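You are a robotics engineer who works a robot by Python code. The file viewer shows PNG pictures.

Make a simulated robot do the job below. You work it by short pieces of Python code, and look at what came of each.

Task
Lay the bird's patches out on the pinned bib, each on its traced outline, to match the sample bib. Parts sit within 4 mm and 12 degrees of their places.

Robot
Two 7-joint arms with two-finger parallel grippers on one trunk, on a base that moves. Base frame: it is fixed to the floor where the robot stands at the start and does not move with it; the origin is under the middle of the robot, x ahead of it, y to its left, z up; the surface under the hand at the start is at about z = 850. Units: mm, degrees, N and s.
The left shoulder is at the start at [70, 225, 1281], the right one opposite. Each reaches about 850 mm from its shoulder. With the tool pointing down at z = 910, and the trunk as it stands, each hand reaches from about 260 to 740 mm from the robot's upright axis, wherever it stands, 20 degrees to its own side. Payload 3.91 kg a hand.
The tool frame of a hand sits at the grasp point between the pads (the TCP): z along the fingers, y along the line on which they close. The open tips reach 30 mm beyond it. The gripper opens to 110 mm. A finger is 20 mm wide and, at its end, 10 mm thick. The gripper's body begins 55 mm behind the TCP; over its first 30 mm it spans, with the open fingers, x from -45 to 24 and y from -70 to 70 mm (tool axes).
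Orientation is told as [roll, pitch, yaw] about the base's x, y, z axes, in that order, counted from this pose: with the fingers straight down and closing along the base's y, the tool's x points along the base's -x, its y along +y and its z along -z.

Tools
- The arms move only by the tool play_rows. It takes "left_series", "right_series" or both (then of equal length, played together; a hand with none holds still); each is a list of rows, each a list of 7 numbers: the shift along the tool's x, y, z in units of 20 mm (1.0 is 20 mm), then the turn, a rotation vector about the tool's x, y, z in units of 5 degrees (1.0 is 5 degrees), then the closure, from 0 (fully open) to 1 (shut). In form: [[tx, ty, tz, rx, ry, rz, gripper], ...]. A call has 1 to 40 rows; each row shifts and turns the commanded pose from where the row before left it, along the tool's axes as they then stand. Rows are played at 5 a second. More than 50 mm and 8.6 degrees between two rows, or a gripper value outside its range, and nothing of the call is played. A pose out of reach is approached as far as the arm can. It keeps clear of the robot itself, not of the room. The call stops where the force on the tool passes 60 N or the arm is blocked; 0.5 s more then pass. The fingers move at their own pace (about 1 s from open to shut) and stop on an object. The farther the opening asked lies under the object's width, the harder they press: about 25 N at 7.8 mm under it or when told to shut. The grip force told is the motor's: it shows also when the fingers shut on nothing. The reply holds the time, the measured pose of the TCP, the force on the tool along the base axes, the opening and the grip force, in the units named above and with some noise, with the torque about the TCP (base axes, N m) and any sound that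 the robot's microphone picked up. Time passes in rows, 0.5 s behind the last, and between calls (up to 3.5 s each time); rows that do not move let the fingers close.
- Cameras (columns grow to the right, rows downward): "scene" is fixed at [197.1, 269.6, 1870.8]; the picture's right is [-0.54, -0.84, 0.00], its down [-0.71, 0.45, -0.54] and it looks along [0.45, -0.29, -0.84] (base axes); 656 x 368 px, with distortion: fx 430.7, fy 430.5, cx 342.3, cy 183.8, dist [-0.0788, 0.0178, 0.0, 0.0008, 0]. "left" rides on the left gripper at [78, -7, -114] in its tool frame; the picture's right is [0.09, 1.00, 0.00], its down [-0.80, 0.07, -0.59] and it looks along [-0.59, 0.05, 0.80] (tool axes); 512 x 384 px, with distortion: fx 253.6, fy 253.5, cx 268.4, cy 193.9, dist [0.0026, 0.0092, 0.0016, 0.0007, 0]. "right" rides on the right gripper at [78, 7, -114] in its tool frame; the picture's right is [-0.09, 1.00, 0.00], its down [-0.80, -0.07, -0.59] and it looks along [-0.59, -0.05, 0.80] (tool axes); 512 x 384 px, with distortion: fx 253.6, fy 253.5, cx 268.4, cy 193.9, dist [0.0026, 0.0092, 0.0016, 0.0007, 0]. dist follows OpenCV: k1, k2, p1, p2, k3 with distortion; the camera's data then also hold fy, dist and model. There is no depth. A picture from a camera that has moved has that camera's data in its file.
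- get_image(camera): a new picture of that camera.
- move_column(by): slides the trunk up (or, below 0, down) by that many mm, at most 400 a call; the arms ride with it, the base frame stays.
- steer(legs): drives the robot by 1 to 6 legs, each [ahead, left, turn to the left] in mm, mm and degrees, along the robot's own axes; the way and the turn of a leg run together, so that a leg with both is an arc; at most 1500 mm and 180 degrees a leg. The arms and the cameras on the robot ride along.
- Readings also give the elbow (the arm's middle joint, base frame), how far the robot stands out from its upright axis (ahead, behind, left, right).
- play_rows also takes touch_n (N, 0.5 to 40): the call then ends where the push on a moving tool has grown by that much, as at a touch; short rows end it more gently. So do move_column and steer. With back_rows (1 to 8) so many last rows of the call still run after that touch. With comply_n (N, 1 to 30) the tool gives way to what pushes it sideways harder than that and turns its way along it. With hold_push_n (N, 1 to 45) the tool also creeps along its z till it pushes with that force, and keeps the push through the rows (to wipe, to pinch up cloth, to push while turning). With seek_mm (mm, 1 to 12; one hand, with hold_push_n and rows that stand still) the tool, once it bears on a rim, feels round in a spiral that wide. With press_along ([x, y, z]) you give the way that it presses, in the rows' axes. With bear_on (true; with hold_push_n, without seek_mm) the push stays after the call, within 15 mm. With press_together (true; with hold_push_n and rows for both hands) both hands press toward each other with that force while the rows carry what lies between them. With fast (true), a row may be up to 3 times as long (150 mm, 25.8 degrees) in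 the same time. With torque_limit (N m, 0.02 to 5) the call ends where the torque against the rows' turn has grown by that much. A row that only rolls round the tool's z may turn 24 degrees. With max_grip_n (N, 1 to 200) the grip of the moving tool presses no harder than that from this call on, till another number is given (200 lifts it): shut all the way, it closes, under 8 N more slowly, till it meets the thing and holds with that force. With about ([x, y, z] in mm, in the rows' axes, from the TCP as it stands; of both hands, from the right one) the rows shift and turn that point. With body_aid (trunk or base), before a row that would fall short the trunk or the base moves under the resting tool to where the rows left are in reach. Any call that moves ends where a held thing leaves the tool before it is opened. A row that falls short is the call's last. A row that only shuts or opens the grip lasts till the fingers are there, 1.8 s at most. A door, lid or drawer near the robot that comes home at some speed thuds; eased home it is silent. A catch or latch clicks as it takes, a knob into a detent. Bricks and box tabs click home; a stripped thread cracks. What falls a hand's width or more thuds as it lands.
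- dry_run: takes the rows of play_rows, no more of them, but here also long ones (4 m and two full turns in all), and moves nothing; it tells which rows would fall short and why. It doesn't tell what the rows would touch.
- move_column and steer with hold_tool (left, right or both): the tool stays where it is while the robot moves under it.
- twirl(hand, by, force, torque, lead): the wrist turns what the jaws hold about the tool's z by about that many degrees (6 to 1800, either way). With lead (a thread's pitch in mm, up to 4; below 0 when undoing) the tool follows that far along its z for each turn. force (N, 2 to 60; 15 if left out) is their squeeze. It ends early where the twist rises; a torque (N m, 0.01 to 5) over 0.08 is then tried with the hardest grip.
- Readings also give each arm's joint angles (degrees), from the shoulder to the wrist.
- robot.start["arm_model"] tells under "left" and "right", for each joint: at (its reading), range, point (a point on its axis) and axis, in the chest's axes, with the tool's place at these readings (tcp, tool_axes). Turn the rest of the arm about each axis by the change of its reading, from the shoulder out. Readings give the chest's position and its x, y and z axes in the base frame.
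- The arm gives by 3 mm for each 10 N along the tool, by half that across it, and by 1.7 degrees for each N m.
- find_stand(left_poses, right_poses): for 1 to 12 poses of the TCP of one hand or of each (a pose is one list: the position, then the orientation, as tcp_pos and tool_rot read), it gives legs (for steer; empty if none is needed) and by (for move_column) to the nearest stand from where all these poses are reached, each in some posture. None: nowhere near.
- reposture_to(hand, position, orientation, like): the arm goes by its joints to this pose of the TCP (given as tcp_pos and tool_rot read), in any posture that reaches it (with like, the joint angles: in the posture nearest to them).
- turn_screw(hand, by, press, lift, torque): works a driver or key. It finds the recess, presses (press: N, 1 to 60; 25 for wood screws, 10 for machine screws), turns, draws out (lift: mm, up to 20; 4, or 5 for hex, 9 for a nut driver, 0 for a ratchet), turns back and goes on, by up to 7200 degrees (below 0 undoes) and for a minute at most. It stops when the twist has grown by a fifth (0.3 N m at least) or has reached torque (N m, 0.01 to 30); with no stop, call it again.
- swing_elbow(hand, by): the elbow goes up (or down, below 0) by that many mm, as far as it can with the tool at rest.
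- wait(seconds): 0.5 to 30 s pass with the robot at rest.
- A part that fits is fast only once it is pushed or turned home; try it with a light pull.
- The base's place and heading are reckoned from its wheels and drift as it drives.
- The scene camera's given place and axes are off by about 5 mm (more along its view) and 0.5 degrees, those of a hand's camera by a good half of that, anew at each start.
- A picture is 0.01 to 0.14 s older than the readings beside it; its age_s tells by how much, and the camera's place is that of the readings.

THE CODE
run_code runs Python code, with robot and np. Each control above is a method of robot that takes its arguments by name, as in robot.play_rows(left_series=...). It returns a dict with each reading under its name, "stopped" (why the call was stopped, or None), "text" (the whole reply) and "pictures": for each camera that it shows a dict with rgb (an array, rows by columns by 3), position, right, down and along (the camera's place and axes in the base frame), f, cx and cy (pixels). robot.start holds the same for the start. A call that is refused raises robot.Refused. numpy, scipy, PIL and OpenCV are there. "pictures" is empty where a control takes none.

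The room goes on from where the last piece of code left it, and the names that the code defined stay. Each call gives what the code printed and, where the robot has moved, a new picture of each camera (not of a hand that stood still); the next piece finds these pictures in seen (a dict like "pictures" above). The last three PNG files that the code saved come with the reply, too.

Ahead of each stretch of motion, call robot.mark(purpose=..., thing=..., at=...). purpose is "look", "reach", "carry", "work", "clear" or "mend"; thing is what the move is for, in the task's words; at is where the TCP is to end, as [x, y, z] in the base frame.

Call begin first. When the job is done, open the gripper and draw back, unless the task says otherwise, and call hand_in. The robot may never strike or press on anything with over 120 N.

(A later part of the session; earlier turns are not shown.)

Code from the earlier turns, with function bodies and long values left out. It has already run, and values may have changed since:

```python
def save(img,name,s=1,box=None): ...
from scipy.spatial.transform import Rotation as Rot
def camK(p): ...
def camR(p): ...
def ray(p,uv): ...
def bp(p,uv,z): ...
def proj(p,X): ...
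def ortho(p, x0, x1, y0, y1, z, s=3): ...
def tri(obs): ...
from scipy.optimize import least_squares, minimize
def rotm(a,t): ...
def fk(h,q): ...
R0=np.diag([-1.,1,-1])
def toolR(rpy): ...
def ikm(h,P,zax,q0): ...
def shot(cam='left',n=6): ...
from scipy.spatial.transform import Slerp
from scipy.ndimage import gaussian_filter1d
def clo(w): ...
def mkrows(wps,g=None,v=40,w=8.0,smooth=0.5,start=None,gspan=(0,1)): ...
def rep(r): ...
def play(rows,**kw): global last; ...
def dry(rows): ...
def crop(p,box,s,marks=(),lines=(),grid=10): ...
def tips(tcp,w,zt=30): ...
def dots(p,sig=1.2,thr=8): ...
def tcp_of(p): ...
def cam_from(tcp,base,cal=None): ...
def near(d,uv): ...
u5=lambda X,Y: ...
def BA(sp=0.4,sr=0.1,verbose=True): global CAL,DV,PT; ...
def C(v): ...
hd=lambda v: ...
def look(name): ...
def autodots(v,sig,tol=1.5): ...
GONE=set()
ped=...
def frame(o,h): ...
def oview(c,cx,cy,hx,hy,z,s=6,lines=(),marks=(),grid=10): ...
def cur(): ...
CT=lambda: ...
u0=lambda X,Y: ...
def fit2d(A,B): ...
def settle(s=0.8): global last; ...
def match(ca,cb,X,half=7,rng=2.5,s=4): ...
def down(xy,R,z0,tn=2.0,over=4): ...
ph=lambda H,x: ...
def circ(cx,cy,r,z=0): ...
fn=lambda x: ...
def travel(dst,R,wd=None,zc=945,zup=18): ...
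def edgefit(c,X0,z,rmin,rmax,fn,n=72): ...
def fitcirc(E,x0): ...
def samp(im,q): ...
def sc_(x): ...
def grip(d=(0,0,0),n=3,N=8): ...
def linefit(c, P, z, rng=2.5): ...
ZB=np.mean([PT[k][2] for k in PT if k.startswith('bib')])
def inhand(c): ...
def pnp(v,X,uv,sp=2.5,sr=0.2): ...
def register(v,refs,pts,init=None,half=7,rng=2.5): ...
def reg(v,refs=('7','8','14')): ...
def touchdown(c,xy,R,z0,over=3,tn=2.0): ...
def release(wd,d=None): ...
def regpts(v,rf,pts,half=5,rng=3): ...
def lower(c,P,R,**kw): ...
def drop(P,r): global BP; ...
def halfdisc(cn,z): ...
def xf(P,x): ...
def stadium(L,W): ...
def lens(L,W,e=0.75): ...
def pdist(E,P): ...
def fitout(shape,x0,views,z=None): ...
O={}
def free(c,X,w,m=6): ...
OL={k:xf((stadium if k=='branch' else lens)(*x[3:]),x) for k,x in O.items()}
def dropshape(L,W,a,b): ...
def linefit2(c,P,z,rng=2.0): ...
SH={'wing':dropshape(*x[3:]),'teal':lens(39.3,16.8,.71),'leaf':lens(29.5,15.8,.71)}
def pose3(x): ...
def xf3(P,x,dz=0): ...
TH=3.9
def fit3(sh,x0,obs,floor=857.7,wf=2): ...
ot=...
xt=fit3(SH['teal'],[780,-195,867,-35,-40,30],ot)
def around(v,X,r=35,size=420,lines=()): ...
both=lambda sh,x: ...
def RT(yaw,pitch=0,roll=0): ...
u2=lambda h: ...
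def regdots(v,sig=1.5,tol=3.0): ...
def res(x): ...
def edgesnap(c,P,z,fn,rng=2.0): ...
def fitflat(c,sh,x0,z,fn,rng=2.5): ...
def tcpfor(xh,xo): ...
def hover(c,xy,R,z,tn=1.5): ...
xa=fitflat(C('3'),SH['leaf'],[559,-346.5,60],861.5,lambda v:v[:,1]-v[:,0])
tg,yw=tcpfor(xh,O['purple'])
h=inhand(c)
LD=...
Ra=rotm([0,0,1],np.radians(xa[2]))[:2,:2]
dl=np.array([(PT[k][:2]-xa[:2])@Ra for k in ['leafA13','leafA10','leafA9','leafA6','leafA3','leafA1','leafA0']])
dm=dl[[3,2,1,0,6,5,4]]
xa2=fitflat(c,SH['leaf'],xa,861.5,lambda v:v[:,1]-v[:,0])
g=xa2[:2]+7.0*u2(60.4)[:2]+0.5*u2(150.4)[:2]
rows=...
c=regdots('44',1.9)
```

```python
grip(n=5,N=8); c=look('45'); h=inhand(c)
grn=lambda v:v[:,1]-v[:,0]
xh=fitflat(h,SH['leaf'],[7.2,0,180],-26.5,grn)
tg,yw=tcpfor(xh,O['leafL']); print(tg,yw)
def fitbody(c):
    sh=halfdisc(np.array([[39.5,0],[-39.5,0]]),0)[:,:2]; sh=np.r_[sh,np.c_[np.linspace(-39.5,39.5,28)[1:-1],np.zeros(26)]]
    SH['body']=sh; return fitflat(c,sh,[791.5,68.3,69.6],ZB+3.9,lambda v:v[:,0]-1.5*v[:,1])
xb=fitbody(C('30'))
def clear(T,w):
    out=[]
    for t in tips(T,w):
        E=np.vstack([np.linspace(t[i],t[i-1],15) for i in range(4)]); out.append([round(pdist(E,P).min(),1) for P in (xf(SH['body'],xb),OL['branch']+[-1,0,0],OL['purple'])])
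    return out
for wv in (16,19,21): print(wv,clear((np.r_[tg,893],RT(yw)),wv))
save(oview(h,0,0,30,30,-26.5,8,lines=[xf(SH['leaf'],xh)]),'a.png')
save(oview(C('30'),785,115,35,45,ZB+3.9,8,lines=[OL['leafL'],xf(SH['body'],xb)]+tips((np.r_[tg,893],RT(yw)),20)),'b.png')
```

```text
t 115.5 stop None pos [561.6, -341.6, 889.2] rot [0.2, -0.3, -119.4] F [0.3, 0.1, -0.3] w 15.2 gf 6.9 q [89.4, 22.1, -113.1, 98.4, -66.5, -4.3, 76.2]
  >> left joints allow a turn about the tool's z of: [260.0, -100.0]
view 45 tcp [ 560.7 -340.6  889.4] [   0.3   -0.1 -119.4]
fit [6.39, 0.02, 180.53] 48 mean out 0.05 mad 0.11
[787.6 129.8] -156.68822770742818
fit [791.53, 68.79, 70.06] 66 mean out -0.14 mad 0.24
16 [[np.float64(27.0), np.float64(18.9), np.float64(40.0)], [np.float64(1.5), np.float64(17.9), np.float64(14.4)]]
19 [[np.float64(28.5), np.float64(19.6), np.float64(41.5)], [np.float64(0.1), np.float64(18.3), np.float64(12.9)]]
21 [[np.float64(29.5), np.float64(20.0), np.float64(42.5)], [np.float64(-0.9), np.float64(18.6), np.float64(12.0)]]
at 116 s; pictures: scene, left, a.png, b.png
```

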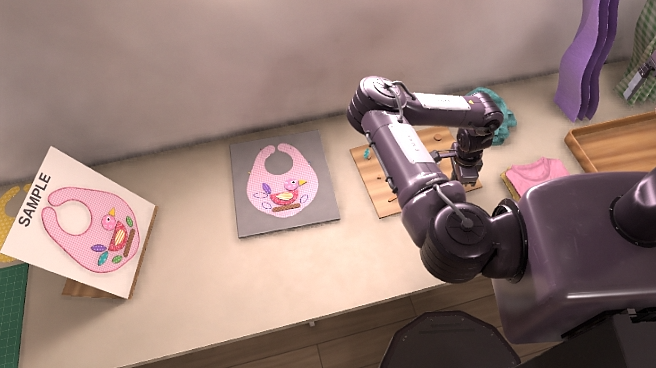

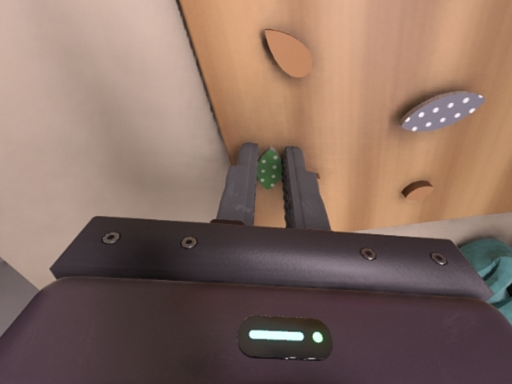

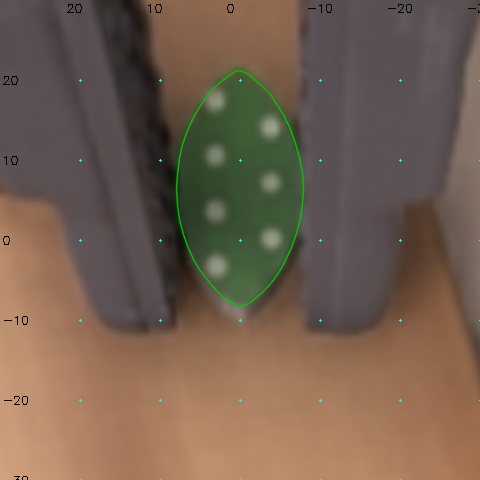

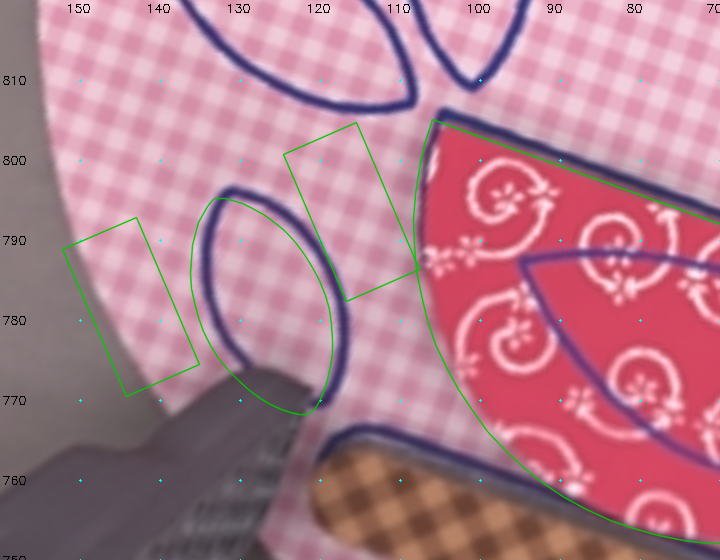

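```python
tg=tg+0.8*u2(113.8)[:2]
rows=travel([tg[0],tg[1],906],yw); dry(rows)
robot.mark(purpose="carry",thing="leaf patch",at=[float(tg[0]),float(tg[1]),893])
play(rows); look('46')
for s_ in (-10,10): drop(O['purple'][:2]+[s_,0],17)
REF=('28','34','40')
c=reg('46',REF); h=inhand(c); xh2=fitflat(h,SH['leaf'],xh,-26.5,grn); print(tg,yw)
assert np.abs(xh2-xh).max()<1.5
play(mkrows([([tg[0],tg[1],902],yw,3),([tg[0],tg[1],899.5],yw,2.5)],start=c['T'],smooth=0.01))
look('47'); c=reg('47',REF); print(clear(c['T'],16.5))
```

```text
18 every row is in reach
t 120.1 stop None pos [790.7, 131.6, 900.9] rot [0.0, -0.2, -157.1] F [-0.2, -0.3, -0.5] w 15.2 gf 7.3 q [99.2, 81.0, -124.0, 74.4, -66.1, 7.9, -42.4]
  >> left joints allow a turn about the tool's z of: [130.0, -210.0]
view 46 tcp [790.3 133.1 900.6] [   0.     0.1 -157. ]
pnp 46 86 [-0.21, -1.24, 0.82, 0.14, 0.13, 0.04] med px 0.04 tcp [790.1 131.8 901.5]
pnp 46 86 [-0.21, -1.24, 0.8, 0.13, 0.13, 0.04] med px 0.04 tcp [790.1 131.9 901.4]
fit [6.62, 0.03, 180.97] 48 mean out -0.09 mad 0.11
[787.2 130.6] -156.68822770742818
t 121.0 stop None pos [786.5, 129.3, 899.6] rot [0.2, -0.6, -156.6] F [0.4, -1.0, 0.1] w 15.2 gf 7.7 q [98.8, 81.0, -123.8, 74.7, -66.0, 8.3, -41.7]
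  >> left joints allow a turn about the tool's z of: [130.0, -210.0]
view 47 tcp [786.7 129.5 899.6] [   0.3   -0.5 -156.5]
pnp 47 82 [0.87, 0.05, 0.15, 0.14, 0.03, 0.12] med px 0.05 tcp [787.5 129.6 899.7]
pnp 47 82 [0.89, 0.04, 0.17, 0.15, 0.06, 0.11] med px 0.05 tcp [787.6 129.6 899.7]
[[np.float64(26.9), np.float64(18.6), np.float64(40.1)], [np.float64(0.9), np.float64(17.7), np.float64(14.0)]]
at 121 s; pictures: scene, left
```

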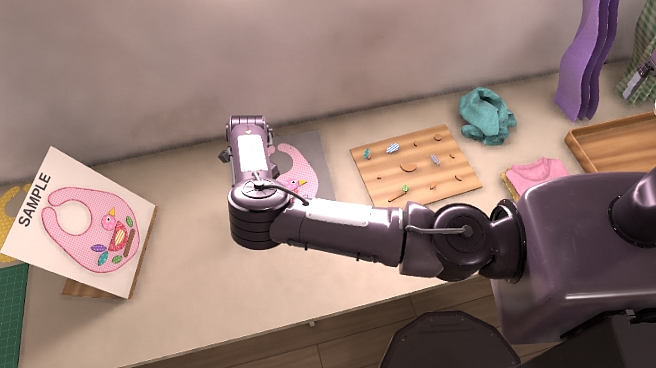

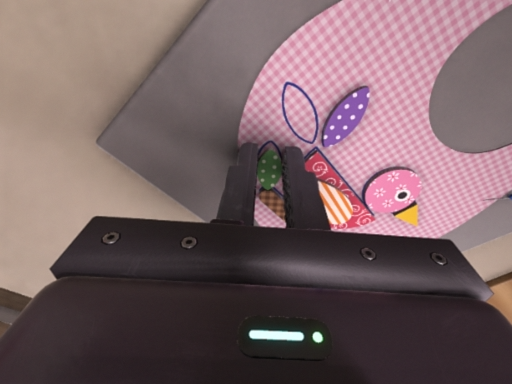

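```python
touchdown(c,tg,yw,ZB+30)
look('48'); c=reg('48',REF); print(tg,clear(c['T'],16.5),clear(c['T'],20.5))
print(fitflat(c,SH['leaf'],O['leafL'],c['T'][0][2]-26.5,grn)-O['leafL'][:3])
save(oview(c,790,115,40,50,ZB+3.9,8,lines=[OL['leafL'],OL['purple'],xf(SH['body'],xb)]),'a.png')
```

```text
t 122.9 stop stopped in row 7 (left hand): the force on the tool changed by as much as was asked; the commanded pose now lies on the row's line, as far along as the tool got pos [784.9, 129.3, 893.6] rot [0.3, 0.0, -156.7] F [-0.4, -0.3, 0.7] w 15.2 gf 6.9 q [97.9, 81.3, -123.9, 75.3, -64.5, 7.7, -41.2]
  >> left joints allow a turn about the tool's z of: [130.0, -210.0]
  >> stopped in row 7 (left hand): the force on the tool changed by as much as was asked; the commanded pose now lies on the row's line, as far along as the tool got
view 48 tcp [786.4 130.8 892.4] [   0.3    0.2 -156.5]
pnp 48 77 [-0.13, -0.89, 1.3, 0.07, 0.1, 0.1] med px 0.04 tcp [786.3 129.9 893.7]
pnp 48 77 [-0.14, -0.91, 1.38, 0.1, 0.11, 0.11] med px 0.04 tcp [786.3 129.9 893.7]
[787.2 130.6] [[np.float64(27.5), np.float64(18.2), np.float64(40.9)], [np.float64(1.5), np.float64(16.8), np.float64(14.9)]] [[np.float64(29.5), np.float64(19.1), np.float64(42.9)], [np.float64(-0.4), np.float64(17.4), np.float64(12.9)]]
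fit [780.49, 127.25, 23.89] 48 mean out -0.0 mad 0.09
[-1.2 -0.   0. ]
at 123 s; pictures: scene, left, a.png
```

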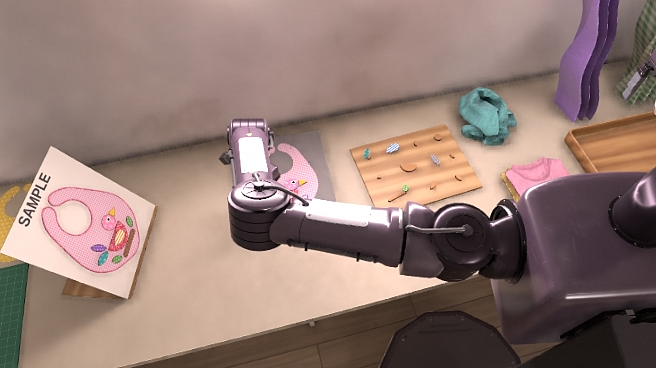

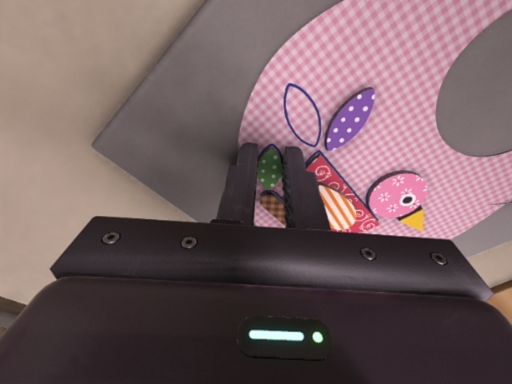

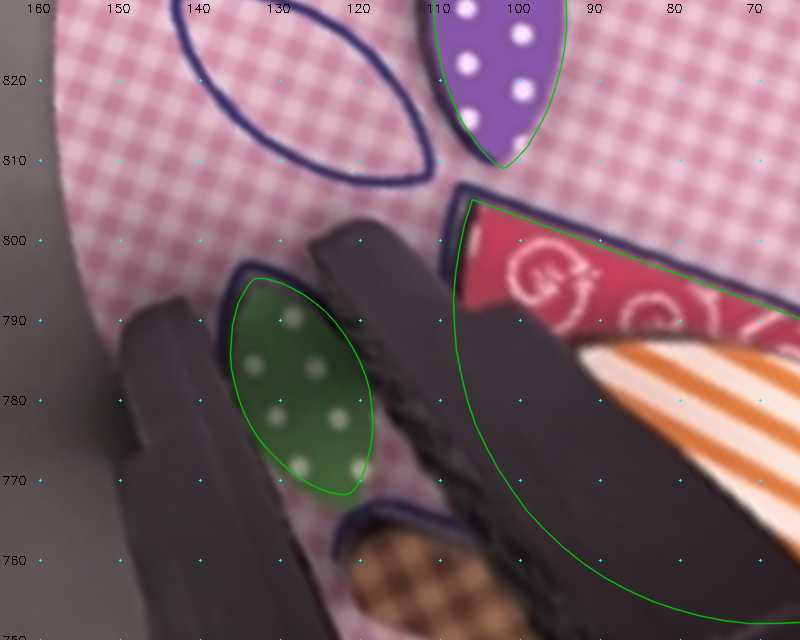

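```python
xl=np.array([626.7,-217.9,866.7,-43.5,6.8,23.2]); Rx=pose3(xl)
ax=hd(Rx[:,0]); pit=-np.degrees(np.arcsin(Rx[2,0])); Rl=RT(ax+180,-pit); print(ax,pit,hd(-Rl[:,2]),np.degrees(np.arccos(-Rl[:,2]@Rx[:,2])))
cen=xf3(np.zeros((1,2)),xl,-TH/2)[0]
Pl=cen+1.5*Rx[:,0]+Rl[:,2]*(2.8-30); print(Pl,[t[:,2] for t in tips((Pl,Rl),26)])
dry(travel(Pl-Rl[:,2]*20,Rl,28))
```

```text
-45.69242280079222 21.36884106773075 -45.692422800792244 11.582203714009797
[ 633.8 -225.8  889.7] [array([858.1, 858.1, 865.4, 865.4]), array([858.1, 858.1, 865.4, 865.4])]
15 every row is in reach
at 123 s; pictures: scene
```

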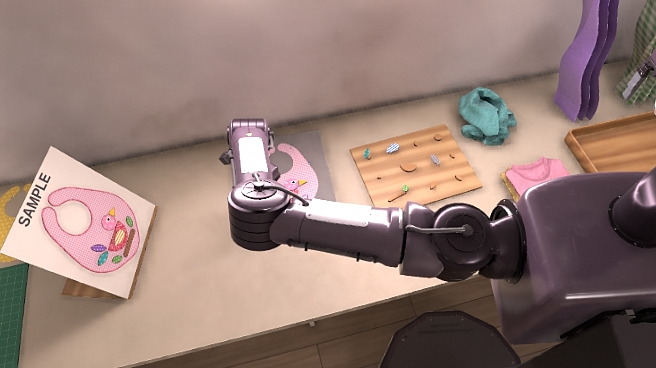

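```python
robot.mark(purpose="clear",thing="leaf patch",at=[787,130.5,915])
release(20,[0.7,0.5,0])
look('49'); c=reg('49',REF)
print(fitflat(c,SH['leaf'],O['leafL'],ZB+3.9,grn)-O['leafL'][:3])
def travel(dst,R,wd=None,zc=945,zup=18):
    p,Rc=cur(); dst=np.array(dst,float)
    R=R if np.ndim(R)==2 else toolR([0,0,R])
    sl=Slerp([0,1],Rot.from_matrix([Rc,R])); 
    a=p+(dst-p)*0.1; b=p+(dst-p)*0.9
    wps=[(p-Rc[:,2]*7,None,5),(p-Rc[:,2]*zup,None,16),([a[0],a[1],zc],sl(0.1).as_matrix(),32),([b[0],b[1],max(zc,dst[2])],sl(0.92).as_matrix(),42),(dst,R,18)]
    return mkrows(wps,g=None if wd is None else clo(wd),gspan=(0.3,1))
robot.mark(purpose="reach",thing="second leaf patch",at=[float(v) for v in Pl])
play(travel(Pl-Rl[:,2]*20,Rl,28)); c=look('50')
def leafpose(c,x0,sig=1.9):
    d=dots(c,sig); q=proj(c,xf3(dl,x0)); best=None
    for dd in d[np.linalg.norm(d-q[1],axis=1)<14]:
        U=np.array([near(d,a+dd-q[1]) for a in q]); e=np.minimum(np.linalg.norm(U-(q+dd-q[1]),axis=1),4)
        if best is None or e.sum()<best[0]: best=(e.sum(),U,e<3.5)
    _,U,m=best
    s=least_squares(lambda x:(proj(c,xf3(dl[m],x))-U[m]).ravel(),x0); n=pose3(s.x)[:,2]
    print(m.sum(),s.x,'tilt',round(np.degrees(np.arccos(n[2])),1),round(hd(n),1),round(s.cost,3)); return s.x
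xl2=leafpose(c,xl)
save(around('50',xl[:3],40,800,lines=both(SH['leaf'],xl2)+tips((Pl+xl2[:3]-xl[:3],Rl),29)),'a.png')
```

```text
t 124.0 stop None pos [788.0, 130.3, 892.2] rot [0.4, 0.0, -157.1] F [-0.7, -0.6, 1.0] w 20.5 gf 0.0 q [97.8, 81.0, -123.9, 74.8, -64.5, 8.1, -41.8]
  >> left joints allow a turn about the tool's z of: [130.0, -210.0]
view 49 tcp [786.7 131.  893.2] [   0.3   -0.  -157. ]
pnp 49 78 [1.14, -0.85, 0.52, 0.16, 0.01, 0.02] med px 0.03 tcp [787.9 130.2 893.7]
pnp 49 78 [1.17, -0.88, 0.63, 0.2, 0.07, 0.03] med px 0.05 tcp [787.9 130.1 893.8]
fit [781.57, 127.23, 23.16] 48 mean out 0.11 mad 0.19
[-0.1 -0.1 -0.7]
t 128.3 stop None pos [640.7, -232.1, 907.8] rot [-0.3, -21.6, 134.8] F [0.0, -0.6, 0.0] w 28.4 gf 0.1 q [97.9, 25.3, -127.1, 84.2, -73.9, 24.4, -50.9]
  >> left joints allow a turn about the tool's z of: [130.0, -220.0]
view 50 tcp [ 640.1 -231.1  907.4] [ -0.2 -21.5 134.7]
7 [ 624.9 -217.5  865.9  -43.9    7.6   21.3] tilt 22.6 -19.5 0.054
at 128 s; pictures: scene, left, a.png
```

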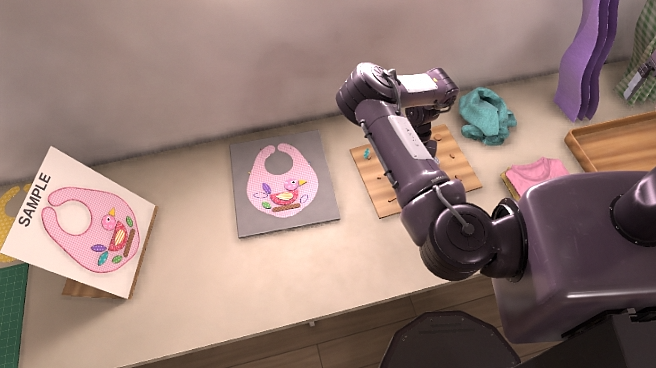

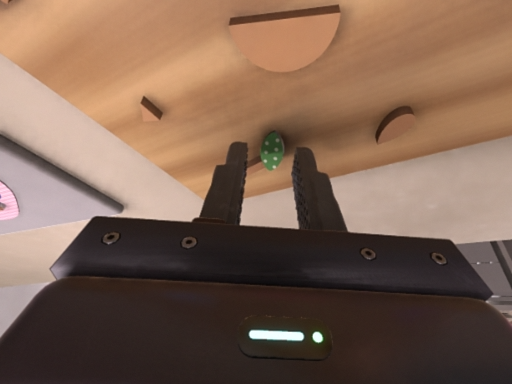

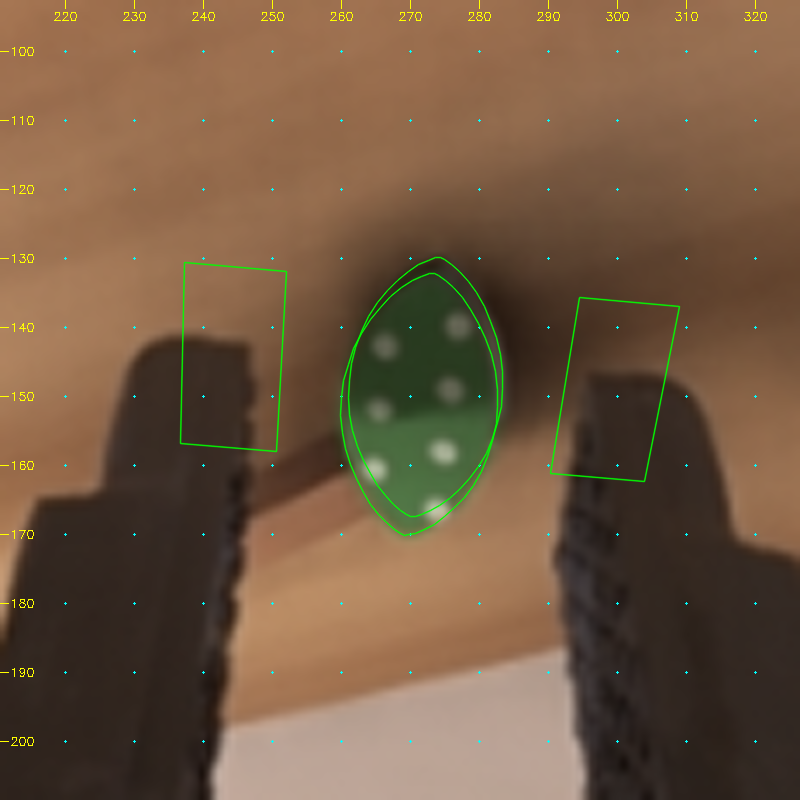

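```python
Pg=Pl+xl2[:3]-xl[:3]
play(mkrows([(Pg-Rl[:,2]*4,Rl,3),(Pg+Rl[:,2]*2,Rl,1.2)],start=c['T'],smooth=0.01),touch_n=2.0)
c=look('51'); xl3=leafpose(c,xl2,2.0)
t,R=c['T']; print('leaf sides in tool',(np.vstack([xf3(np.array([[0,7.9],[0,-7.9]]),xl3,dz) for dz in (0,-TH)])-t)@R)
save(around('51',xl[:3],35,700,lines=both(SH['leaf'],xl3)+tips(c['T'],29)),'a.png')
```

```text
t 131.2 stop stopped in row 12 (left hand): the force on the tool changed by as much as was asked; the commanded pose now lies on the row's line, as far along as the tool got pos [632.9, -226.3, 890.3] rot [-0.1, -21.5, 134.3] F [0.4, 0.3, 0.3] w 28.4 gf 0.0 q [96.0, 26.1, -127.3, 85.5, -72.0, 22.1, -50.0]
  >> left joints allow a turn about the tool's z of: [130.0, -220.0]
  >> stopped in row 12 (left hand): the force on the tool changed by as much as was asked; the commanded pose now lies on the row's line, as far along as the tool got
view 51 tcp [ 632.9 -224.6  889.7] [ -0.1 -21.2 134.2]
7 [ 627.2 -217.8  866.8  -43.4    4.3   22.3] tilt 22.7 -11.0 0.046
leaf sides in tool [[ 0.1 -8.3 26.3]
 [-0.   7.1 22.8]
 [ 0.2 -7.5 30.1]
 [ 0.1  7.9 26.6]]
at 131 s; pictures: scene, left, a.png
```

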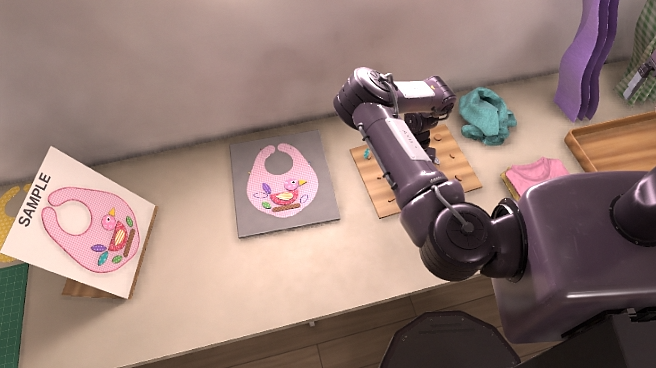

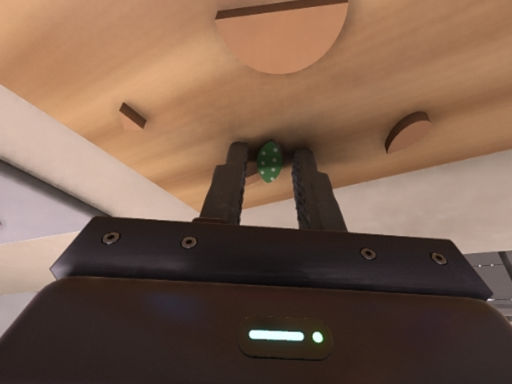

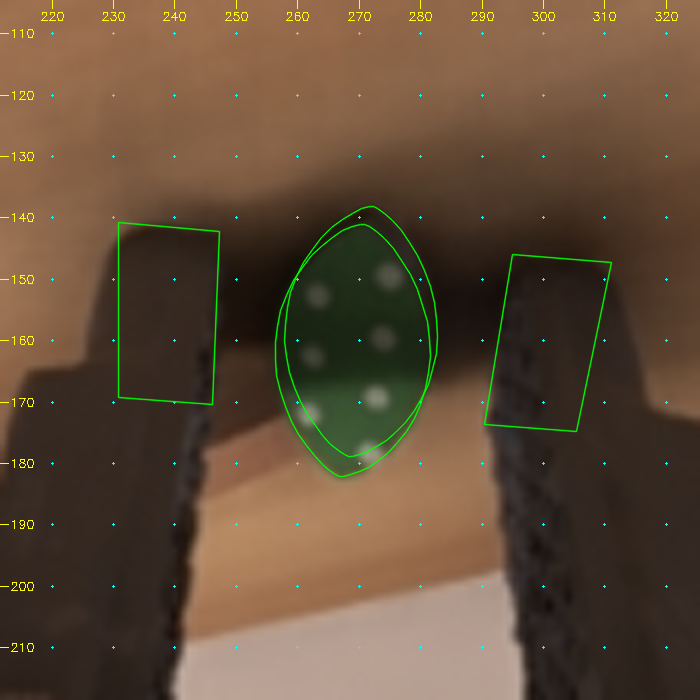

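```python
grip(n=6,N=7); c=look('52'); h=inhand(c)
xh3=leafpose(h,np.array([0,0,-24.6,180,11,0.]),2.0)
save(around(h,xh3[:3],30,700,lines=both(SH['leaf'],xh3)),'a.png')
```

```text
t 133.7 stop None pos [632.8, -226.2, 890.2] rot [-0.2, -21.3, 134.3] F [0.0, 1.0, 1.5] w 15.5 gf 5.3 q [95.9, 26.0, -127.3, 85.5, -72.1, 22.0, -50.0]
  >> left joints allow a turn about the tool's z of: [130.0, -220.0]
view 52 tcp [ 632.9 -225.1  889.3] [ -0.2 -21.2 134.3]
6 [  2.6  -0.3 -27.9 180.2  11.6  -1.5] tilt 11.7 -97.4 0.11
at 134 s; pictures: scene, left, a.png
```

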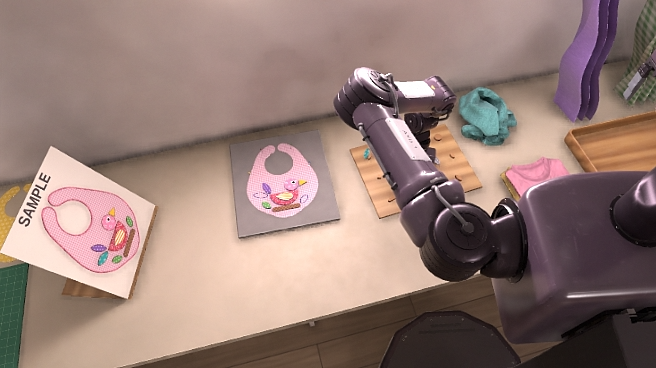

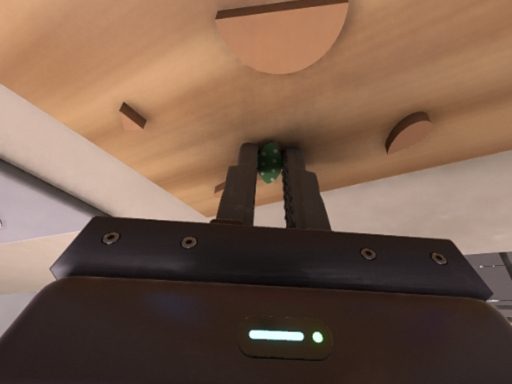

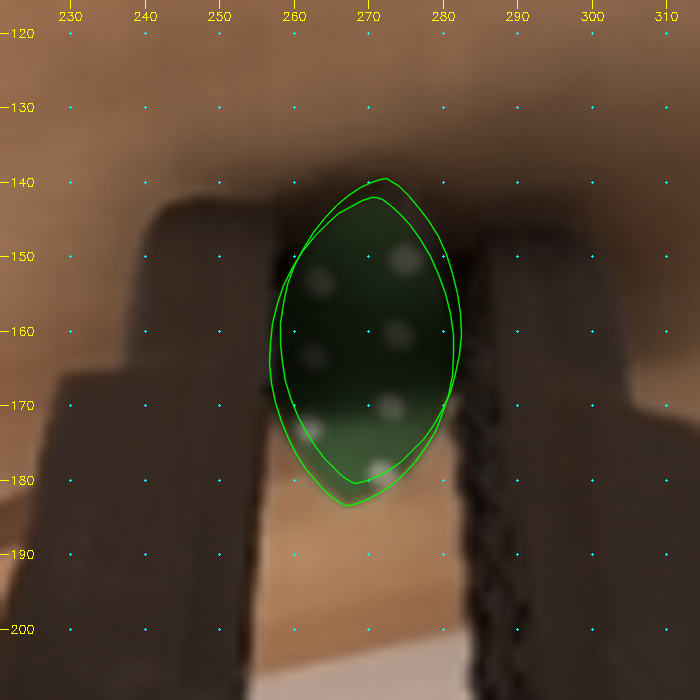

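```python
def atdepth(h,x,z):
    x=x.copy(); o=h['position']; x[:3]=o+(x[:3]-o)*(z-o[2])/(x[2]-o[2]); return x
xh3=atdepth(h,xh3,-24.8); print(xh3)
def tcp3(xh3,xo,ztop):
    H=rotm([0,0,1],np.radians(xo[2]))@pose3(xh3).T
    return np.array([xo[0],xo[1],ztop])-H@xh3[:3],H@R0
Pp,Rp=tcp3(xh3,O['leafR'],ZB+TH+4.5); print(Pp,[t[:,2]-ZB for t in tips((Pp,Rp),16.5)],clear((Pp,Rp),16.5))
rows=travel(Pp+[0,0,11],Rp); dry(rows)
robot.mark(purpose="carry",thing="second leaf patch",at=[float(v) for v in Pp])
play(rows); look('53'); drop(O['leafL'],22)
REF=('7','8','14'); c=reg('53',REF); h=inhand(c)
xh4=leafpose(h,xh3,2.0)
save(around(h,xh3[:3],45,800,lines=both(SH['leaf'],xh4)),'a.png')
```

```text
[  0.8  -0.4 -24.8 180.2  11.6  -1.5]
[741.5  29.6 895.3] [array([5.2, 7.2, 6.6, 4.6]), array([ 1.8, -0.2, -0.7,  1.3])] [[np.float64(-1.2), np.float64(12.8), np.float64(72.9)], [np.float64(24.6), np.float64(12.9), np.float64(97.6)]]
13 every row is in reach
t 137.3 stop None pos [741.2, 25.8, 905.2] rot [-11.4, 1.3, 114.7] F [-0.1, -0.7, -0.3] w 15.5 gf 5.0 q [103.9, 84.2, -126.9, 103.5, -62.4, -14.4, -107.9]
  >> left joints allow a turn about the tool's z of: [60.0, -280.0]
view 53 tcp [741.9  27.3 904.6] [-11.3   1.4 114.7]
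pnp 53 82 [0.05, -0.11, 0.97, -0.06, -0.03, 0.04] med px 0.04 tcp [741.9  27.2 905.5]
pnp 53 82 [0.04, -0.1, 0.96, -0.06, -0.03, 0.03] med px 0.03 tcp [741.9  27.2 905.5]
7 [  3.3  -0.2 -29.4 179.9  13.3  -1.4] tilt 13.4 -95.8 0.018
at 137 s; pictures: scene, left, a.png
```

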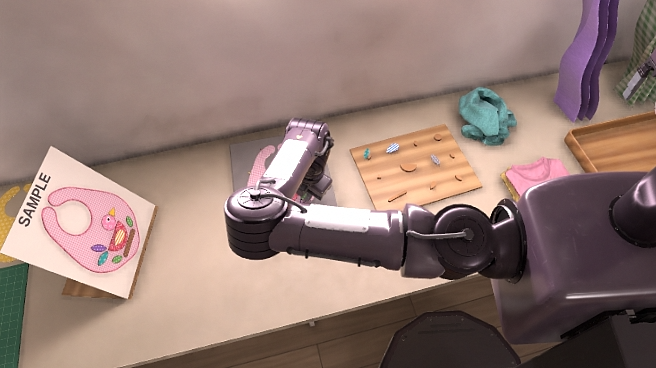

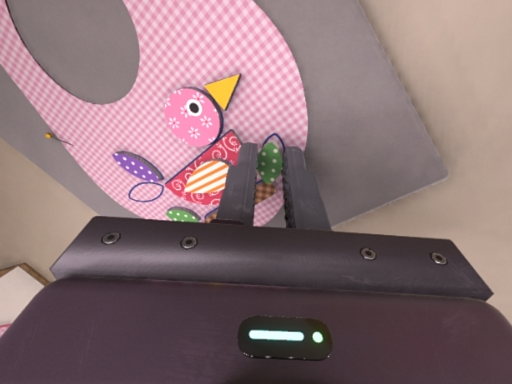

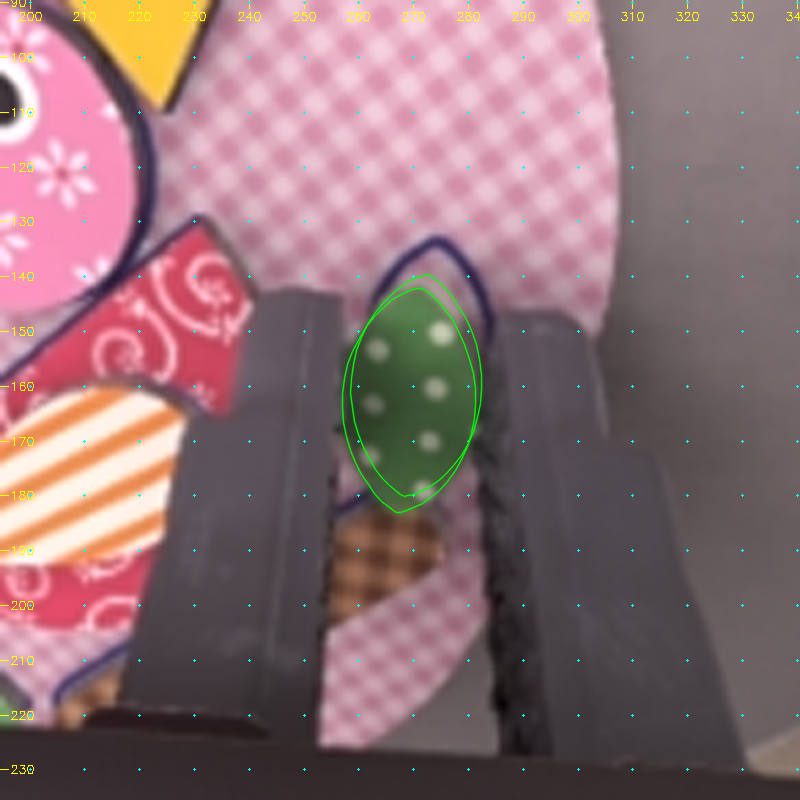

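```python
xh4=atdepth(h,xh4,-25.5); xh4[4]=11.0; xh4[5]=-0.5
Pp,Rp=tcp3(xh4,O['leafR'],ZB+TH+3.6); print(Pp,[t[:,2]-ZB for t in tips((Pp,Rp),16.5)])
hover(c,Pp,Rp,Pp[2],2.0)
look('54'); c=reg('54',REF); t,R=c['T']; print('leaf centre',t+R@R0@xh4[:3],O['leafR'],[t[:,2]-ZB for t in tips(c['T'],16.5)])
```

```text
[742.   29.1 895.1] [array([4.7, 6.6, 6.4, 4.5]), array([ 1.5, -0.4, -0.5,  1.4])]
t 139.7 stop stopped in row 7 (left hand): the force on the tool changed by as much as was asked; the commanded pose now lies on the row's line, as far along as the tool got pos [741.0, 28.8, 895.8] rot [-11.0, 0.8, 115.3] F [-0.6, -1.0, 0.2] w 15.5 gf 5.1 q [99.5, 83.4, -124.0, 102.2, -61.4, -14.3, -107.9]
  >> left joints allow a turn about the tool's z of: [60.0, -280.0]
  >> stopped in row 7 (left hand): the force on the tool changed by as much as was asked; the commanded pose now lies on the row's line, as far along as the tool got
view 54 tcp [742.8  29.8 896.7] [-10.9   0.9 115.1]
pnp 54 70 [-0.76, -0.21, -0.5, -0.1, -0.04, 0.14] med px 0.04 tcp [742.   29.6 896.2]
pnp 54 70 [-0.78, -0.21, -0.52, -0.11, -0.06, 0.14] med px 0.04 tcp [742.   29.6 896.2]
leaf centre [746.4  32.4 871.2] [746.4  32.1 -64.8  29.5  15.8   0.7] [array([5.8, 7.7, 7.4, 5.5]), array([2.7, 0.8, 0.4, 2.3])]
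at 140 s; pictures: scene, left
```

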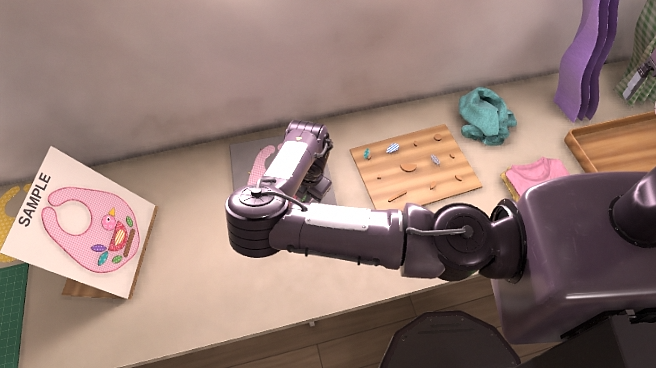

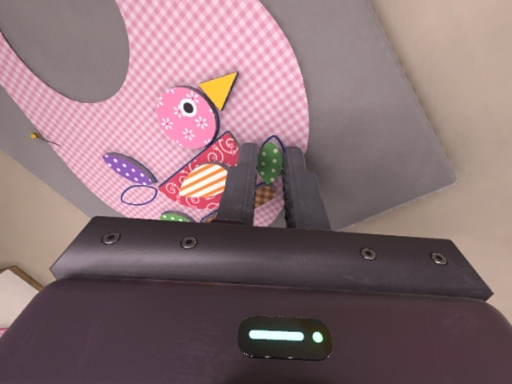

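```python
robot.mark(purpose="clear",thing="second leaf patch",at=[739,28,915])
release(21.5)
look('55'); c=reg('55',REF)
print(fitflat(c,SH['leaf'],O['leafR'],ZB+3.9,grn)-O['leafR'][:3])
save(oview(c,760,40,40,50,ZB+3.9,7,lines=list(OL.values())),'b.png')
Rx=pose3(xt); cen=xf3(np.zeros((1,2)),xt,-TH/2)[0]; ax=hd(Rx[:,0]); print(cen,ax,np.degrees(np.arcsin(Rx[2,0])))
Pt=np.r_[cen[:2],cen[2]+26.7]; Rt=RT(ax-90)
pt=bp(C('25'),[(112.7,137.5),(125,138.7),(137,145),(148,158.5)],863.9); print(frame(cen,ax)(pt))
save(oview(C('25'),780,-195,45,45,863.9,7,lines=both(SH['teal'],xt)+tips((Pt,Rt),50)+tips((Pt,Rt),39.5)),'a.png')
dry(travel(Pt+[0,0,24],Rt,50))
```

```text
t 141.1 stop None pos [741.1, 28.8, 896.0] rot [-11.3, 0.6, 115.2] F [0.3, -1.5, 1.2] w 21.3 gf 0.0 q [99.4, 83.4, -123.9, 102.3, -61.5, -14.7, -107.7]
  >> left joints allow a turn about the tool's z of: [60.0, -280.0]
view 55 tcp [741.4  29.1 895.5] [-11.3   0.8 115.2]
pnp 55 70 [0.59, 0.46, 0.9, -0.13, 0.02, 0.07] med px 0.04 tcp [742.   29.6 896.4]
pnp 55 70 [0.6, 0.46, 0.89, -0.11, 0.02, 0.07] med px 0.03 tcp [742.   29.6 896.4]
fit [746.36, 32.43, -63.29] 48 mean out 0.09 mad 0.11
[-0.   0.4  1.5]
[ 779.4 -195.9  865.9] -49.71298353631274 1.8197900203729742
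[[  8.8  -5.4]
 [  2.7 -10.4]
 [ -5.1 -11.8]
 [-15.5  -7.7]]
18 every row is in reach
at 141 s; pictures: scene, left, b.png, a.png
```

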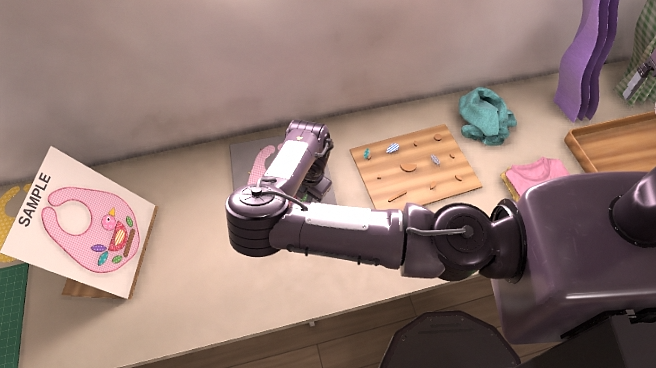

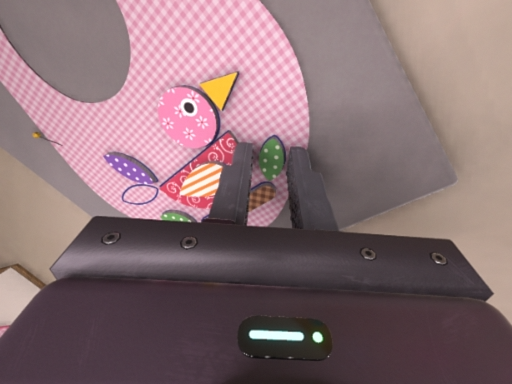

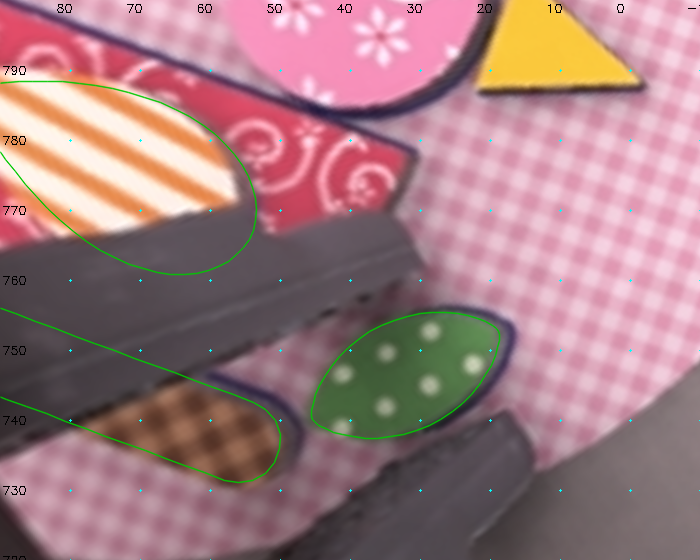

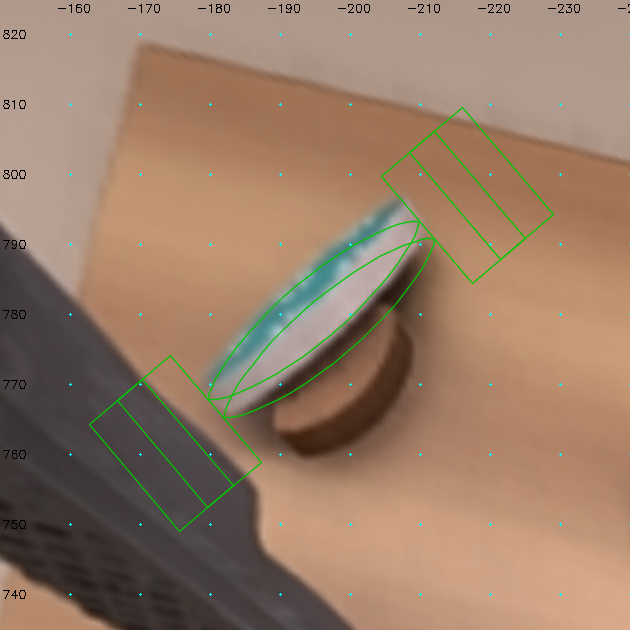

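```python
robot.mark(purpose="reach",thing="teal tail feather patch",at=[float(v) for v in Pt])
play(travel(Pt+[0,0,22],Rt,50)); settle(0.5); c=look('56')
save(around('56',xt[:3],40,900,lines=both(SH['teal'],xt)),'a.png')
```

```text
t 145.6 stop None pos [782.4, -195.2, 913.1] rot [-0.5, -0.2, -139.7] F [-0.7, 0.3, -0.3] w 50.4 gf 0.1 q [92.0, 42.8, -113.3, 75.6, -69.2, 7.0, 14.0]
  >> left joints allow a turn about the tool's z of: [200.0, -160.0]
t 146.1 stop None pos [782.3, -195.0, 913.2] rot [-0.5, -0.2, -139.6] F [0.2, 0.2, -0.2] w 50.4 gf 0.1 q [92.0, 42.8, -113.3, 75.6, -69.2, 7.0, 14.0]
view 56 tcp [ 780.8 -194.6  913.2] [  -0.5   -0.1 -139.7]
at 146 s; pictures: scene, left, a.png
```

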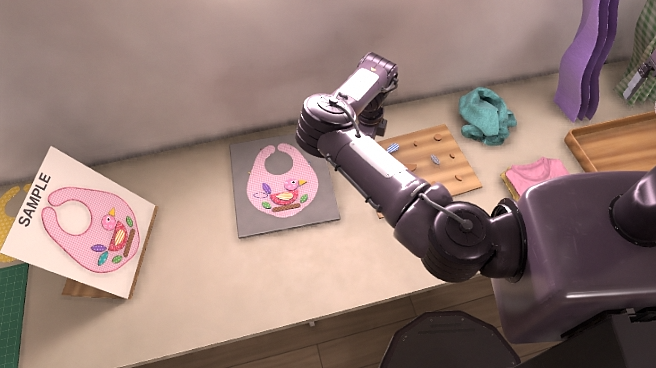

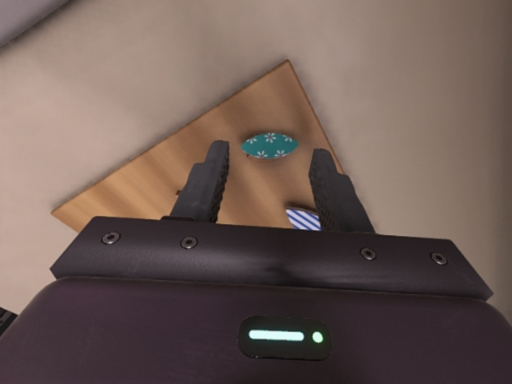

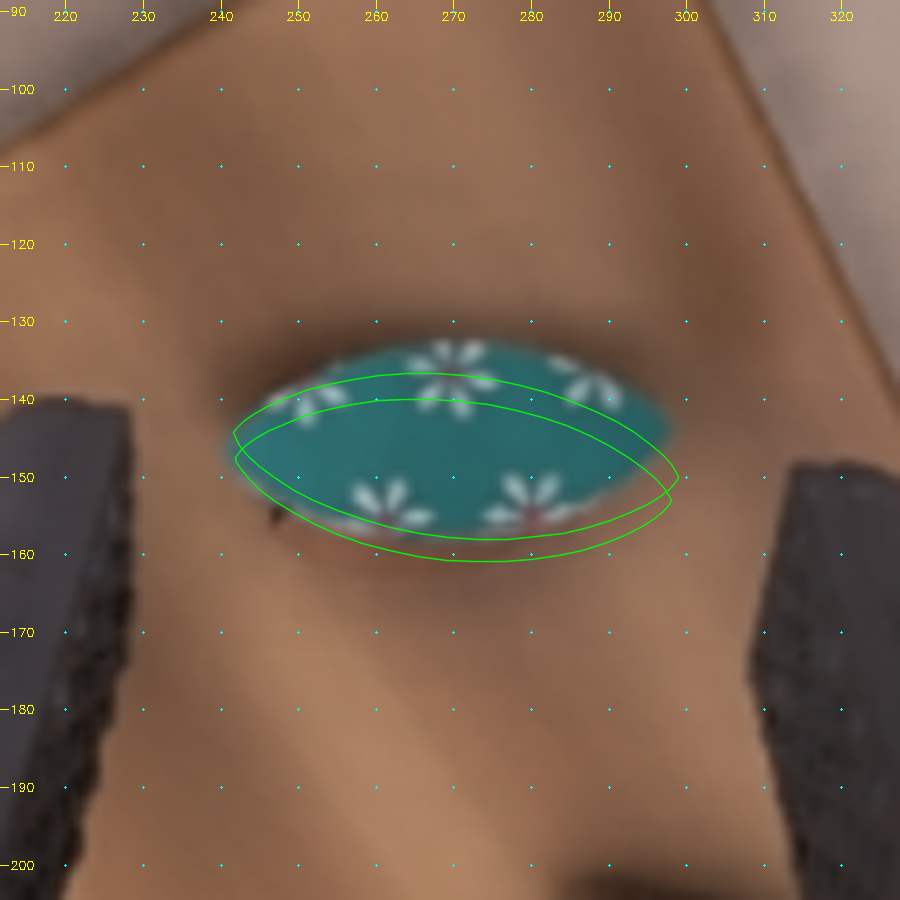

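```python
def contour3(c,sh,x,fn,rng=5):
    q=proj(c,xf3(sh,x)); m=q.mean(0); T=np.roll(q,-1,0)-np.roll(q,1,0); N=np.c_[T[:,1],-T[:,0]]; N/=np.linalg.norm(N,axis=1)[:,None]; N*=np.sign(((q-m)*N).sum(1))[:,None]
    rr=np.arange(-rng,rng+.01,0.1); out=[]
    for p,n in zip(q,N):
        U=p+rr[:,None]*n; d=-gaussian_filter1d(fn(samp(c['rgb'],U)),6,order=1); i=d.argmax()
        if 3<i<len(rr)-4 and d[i]>0.6: out.append(U[i])
    return np.array(out)
tealf=lambda v:(v[:,1]+v[:,2])/2-v[:,0]
U56=contour3(c,SH['teal'],xt,tealf,7)
def fitmulti(sh,x0,obs,floor=857.9):
    def res(z):
        x=z[:6]; dd=z[6:].reshape(-1,3)
        r=[pdist(np.array(uv,float),proj(cc,xf3(sh,x)+d))/0.4 for (cc,uv),d in zip(obs,dd)]
        return np.r_[np.concatenate(r),dd.ravel()/1.0,(xf3(sh,x,-TH)[:,2].min()-floor)/0.3]
    s=least_squares(res,np.r_[x0,np.zeros(3*len(obs))],loss='soft_l1'); x=s.x[:6]; R=pose3(x); n=R[:,2]
    print(np.round(x,1).tolist(),'tilt',round(np.degrees(np.arccos(n[2])),1),'toward',round(hd(n),1),'axis',round(hd(R[:,0]),1),'slope',round(np.degrees(np.arcsin(R[2,0])),1),'res',np.median(np.abs(s.fun))*.4); print(s.x[6:].reshape(-1,3))
    return x,s.x[6:].reshape(-1,3)
xt2,dd=fitmulti(SH['teal'],xt,ot+[(c,U56)])
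x_=xt2.copy(); x_[:3]+=dd[-1]; U56=contour3(c,SH['teal'],x_,tealf,3)
xt2,dd=fitmulti(SH['teal'],xt2,ot+[(c,U56)])
sh_=lambda d:[l+d for l in both(SH['teal'],xt2)]
save(np.hstack([around(v,xt2[:3],28,400,lines=sh_(d)) for v,d in zip(['25','26','1','56'],dd)]),'a.png')
```

```text
[780.7, -195.2, 867.3, -40.6, -38.6, 41.3] tilt 56.5 toward 43.1 axis -43.4 slope -5.2 res 0.34269373471168013
[[-0.5 -0.4  0.6]
 [-0.3 -0.4  0.3]
 [-0.2 -0.2 -0.2]
 [ 2.3  3.4  4.1]]
[780.6, -195.3, 867.3, -40.3, -37.9, 40.6] tilt 55.5 toward 43.0 axis -43.2 slope -5.5 res 0.43052464652186356
[[-0.4 -0.4  0.6]
 [-0.3 -0.5  0.4]
 [-0.2 -0.1 -0.2]
 [ 1.4  2.6  1.5]]
at 146 s; pictures: a.png
```

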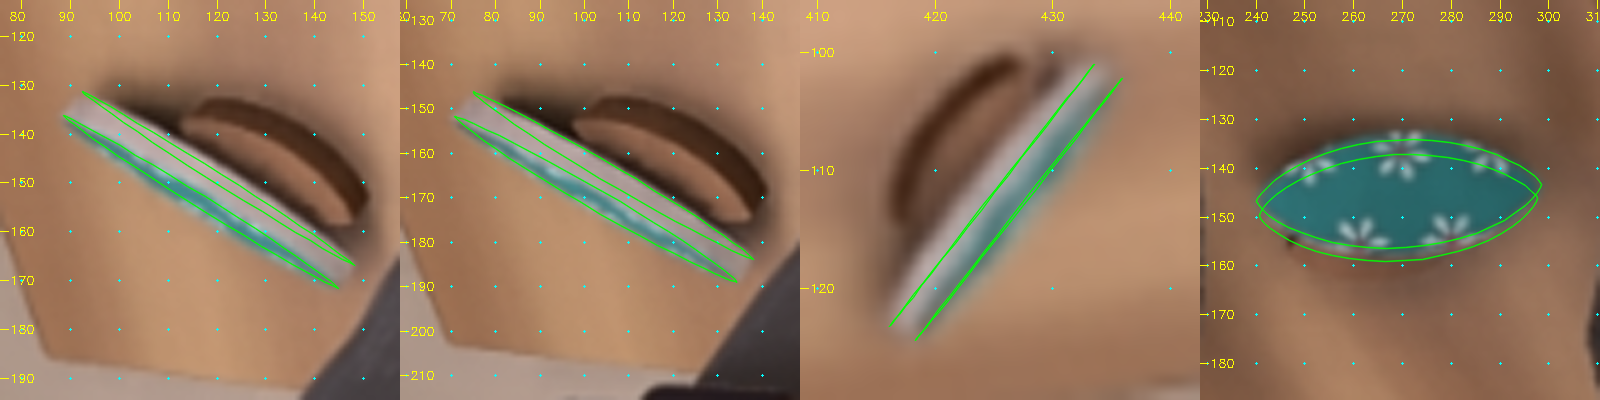

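```python
xt2,dd=fitmulti(SH['teal'],[781,-194,865.5,-41,-30,32],ot+[(c,U56)])
x_=xt2.copy(); x_[:3]+=dd[-1]; U56=contour3(c,SH['teal'],x_,tealf,3)
xt2,dd=fitmulti(SH['teal'],xt2,ot+[(c,U56)])
x_=xt2.copy(); x_[:3]+=dd[-1]
print(xf3(np.array([[19.65,0],[-19.65,0]]),xt2,-TH/2))
save(np.hstack([around(v,xt2[:3],28,400,lines=sh_(d)) for v,d in zip(['25','26','1','56'],dd)]),'a.png')
```

```text
[780.9, -194.7, 866.3, -41.7, -23.6, 27.8] tilt 36.5 toward 40.3 axis -43.2 slope -4.8 res 0.10405661932824484
[[ 0.1 -0.3  0.8]
 [-0.  -0.6  0.8]
 [-0.   0.1  0. ]
 [-0.   1.  -0.2]]
[780.9, -194.6, 866.3, -41.8, -23.5, 27.7] tilt 36.4 toward 40.3 axis -43.3 slope -4.7 res 0.12358413697596415
[[ 0.1 -0.3  0.8]
 [-0.  -0.6  0.8]
 [-0.   0.1  0. ]
 [-0.1  1.  -0.2]]
[[ 794.3 -208.8  863.1]
 [ 765.8 -182.   866.3]]
at 146 s; pictures: a.png
```

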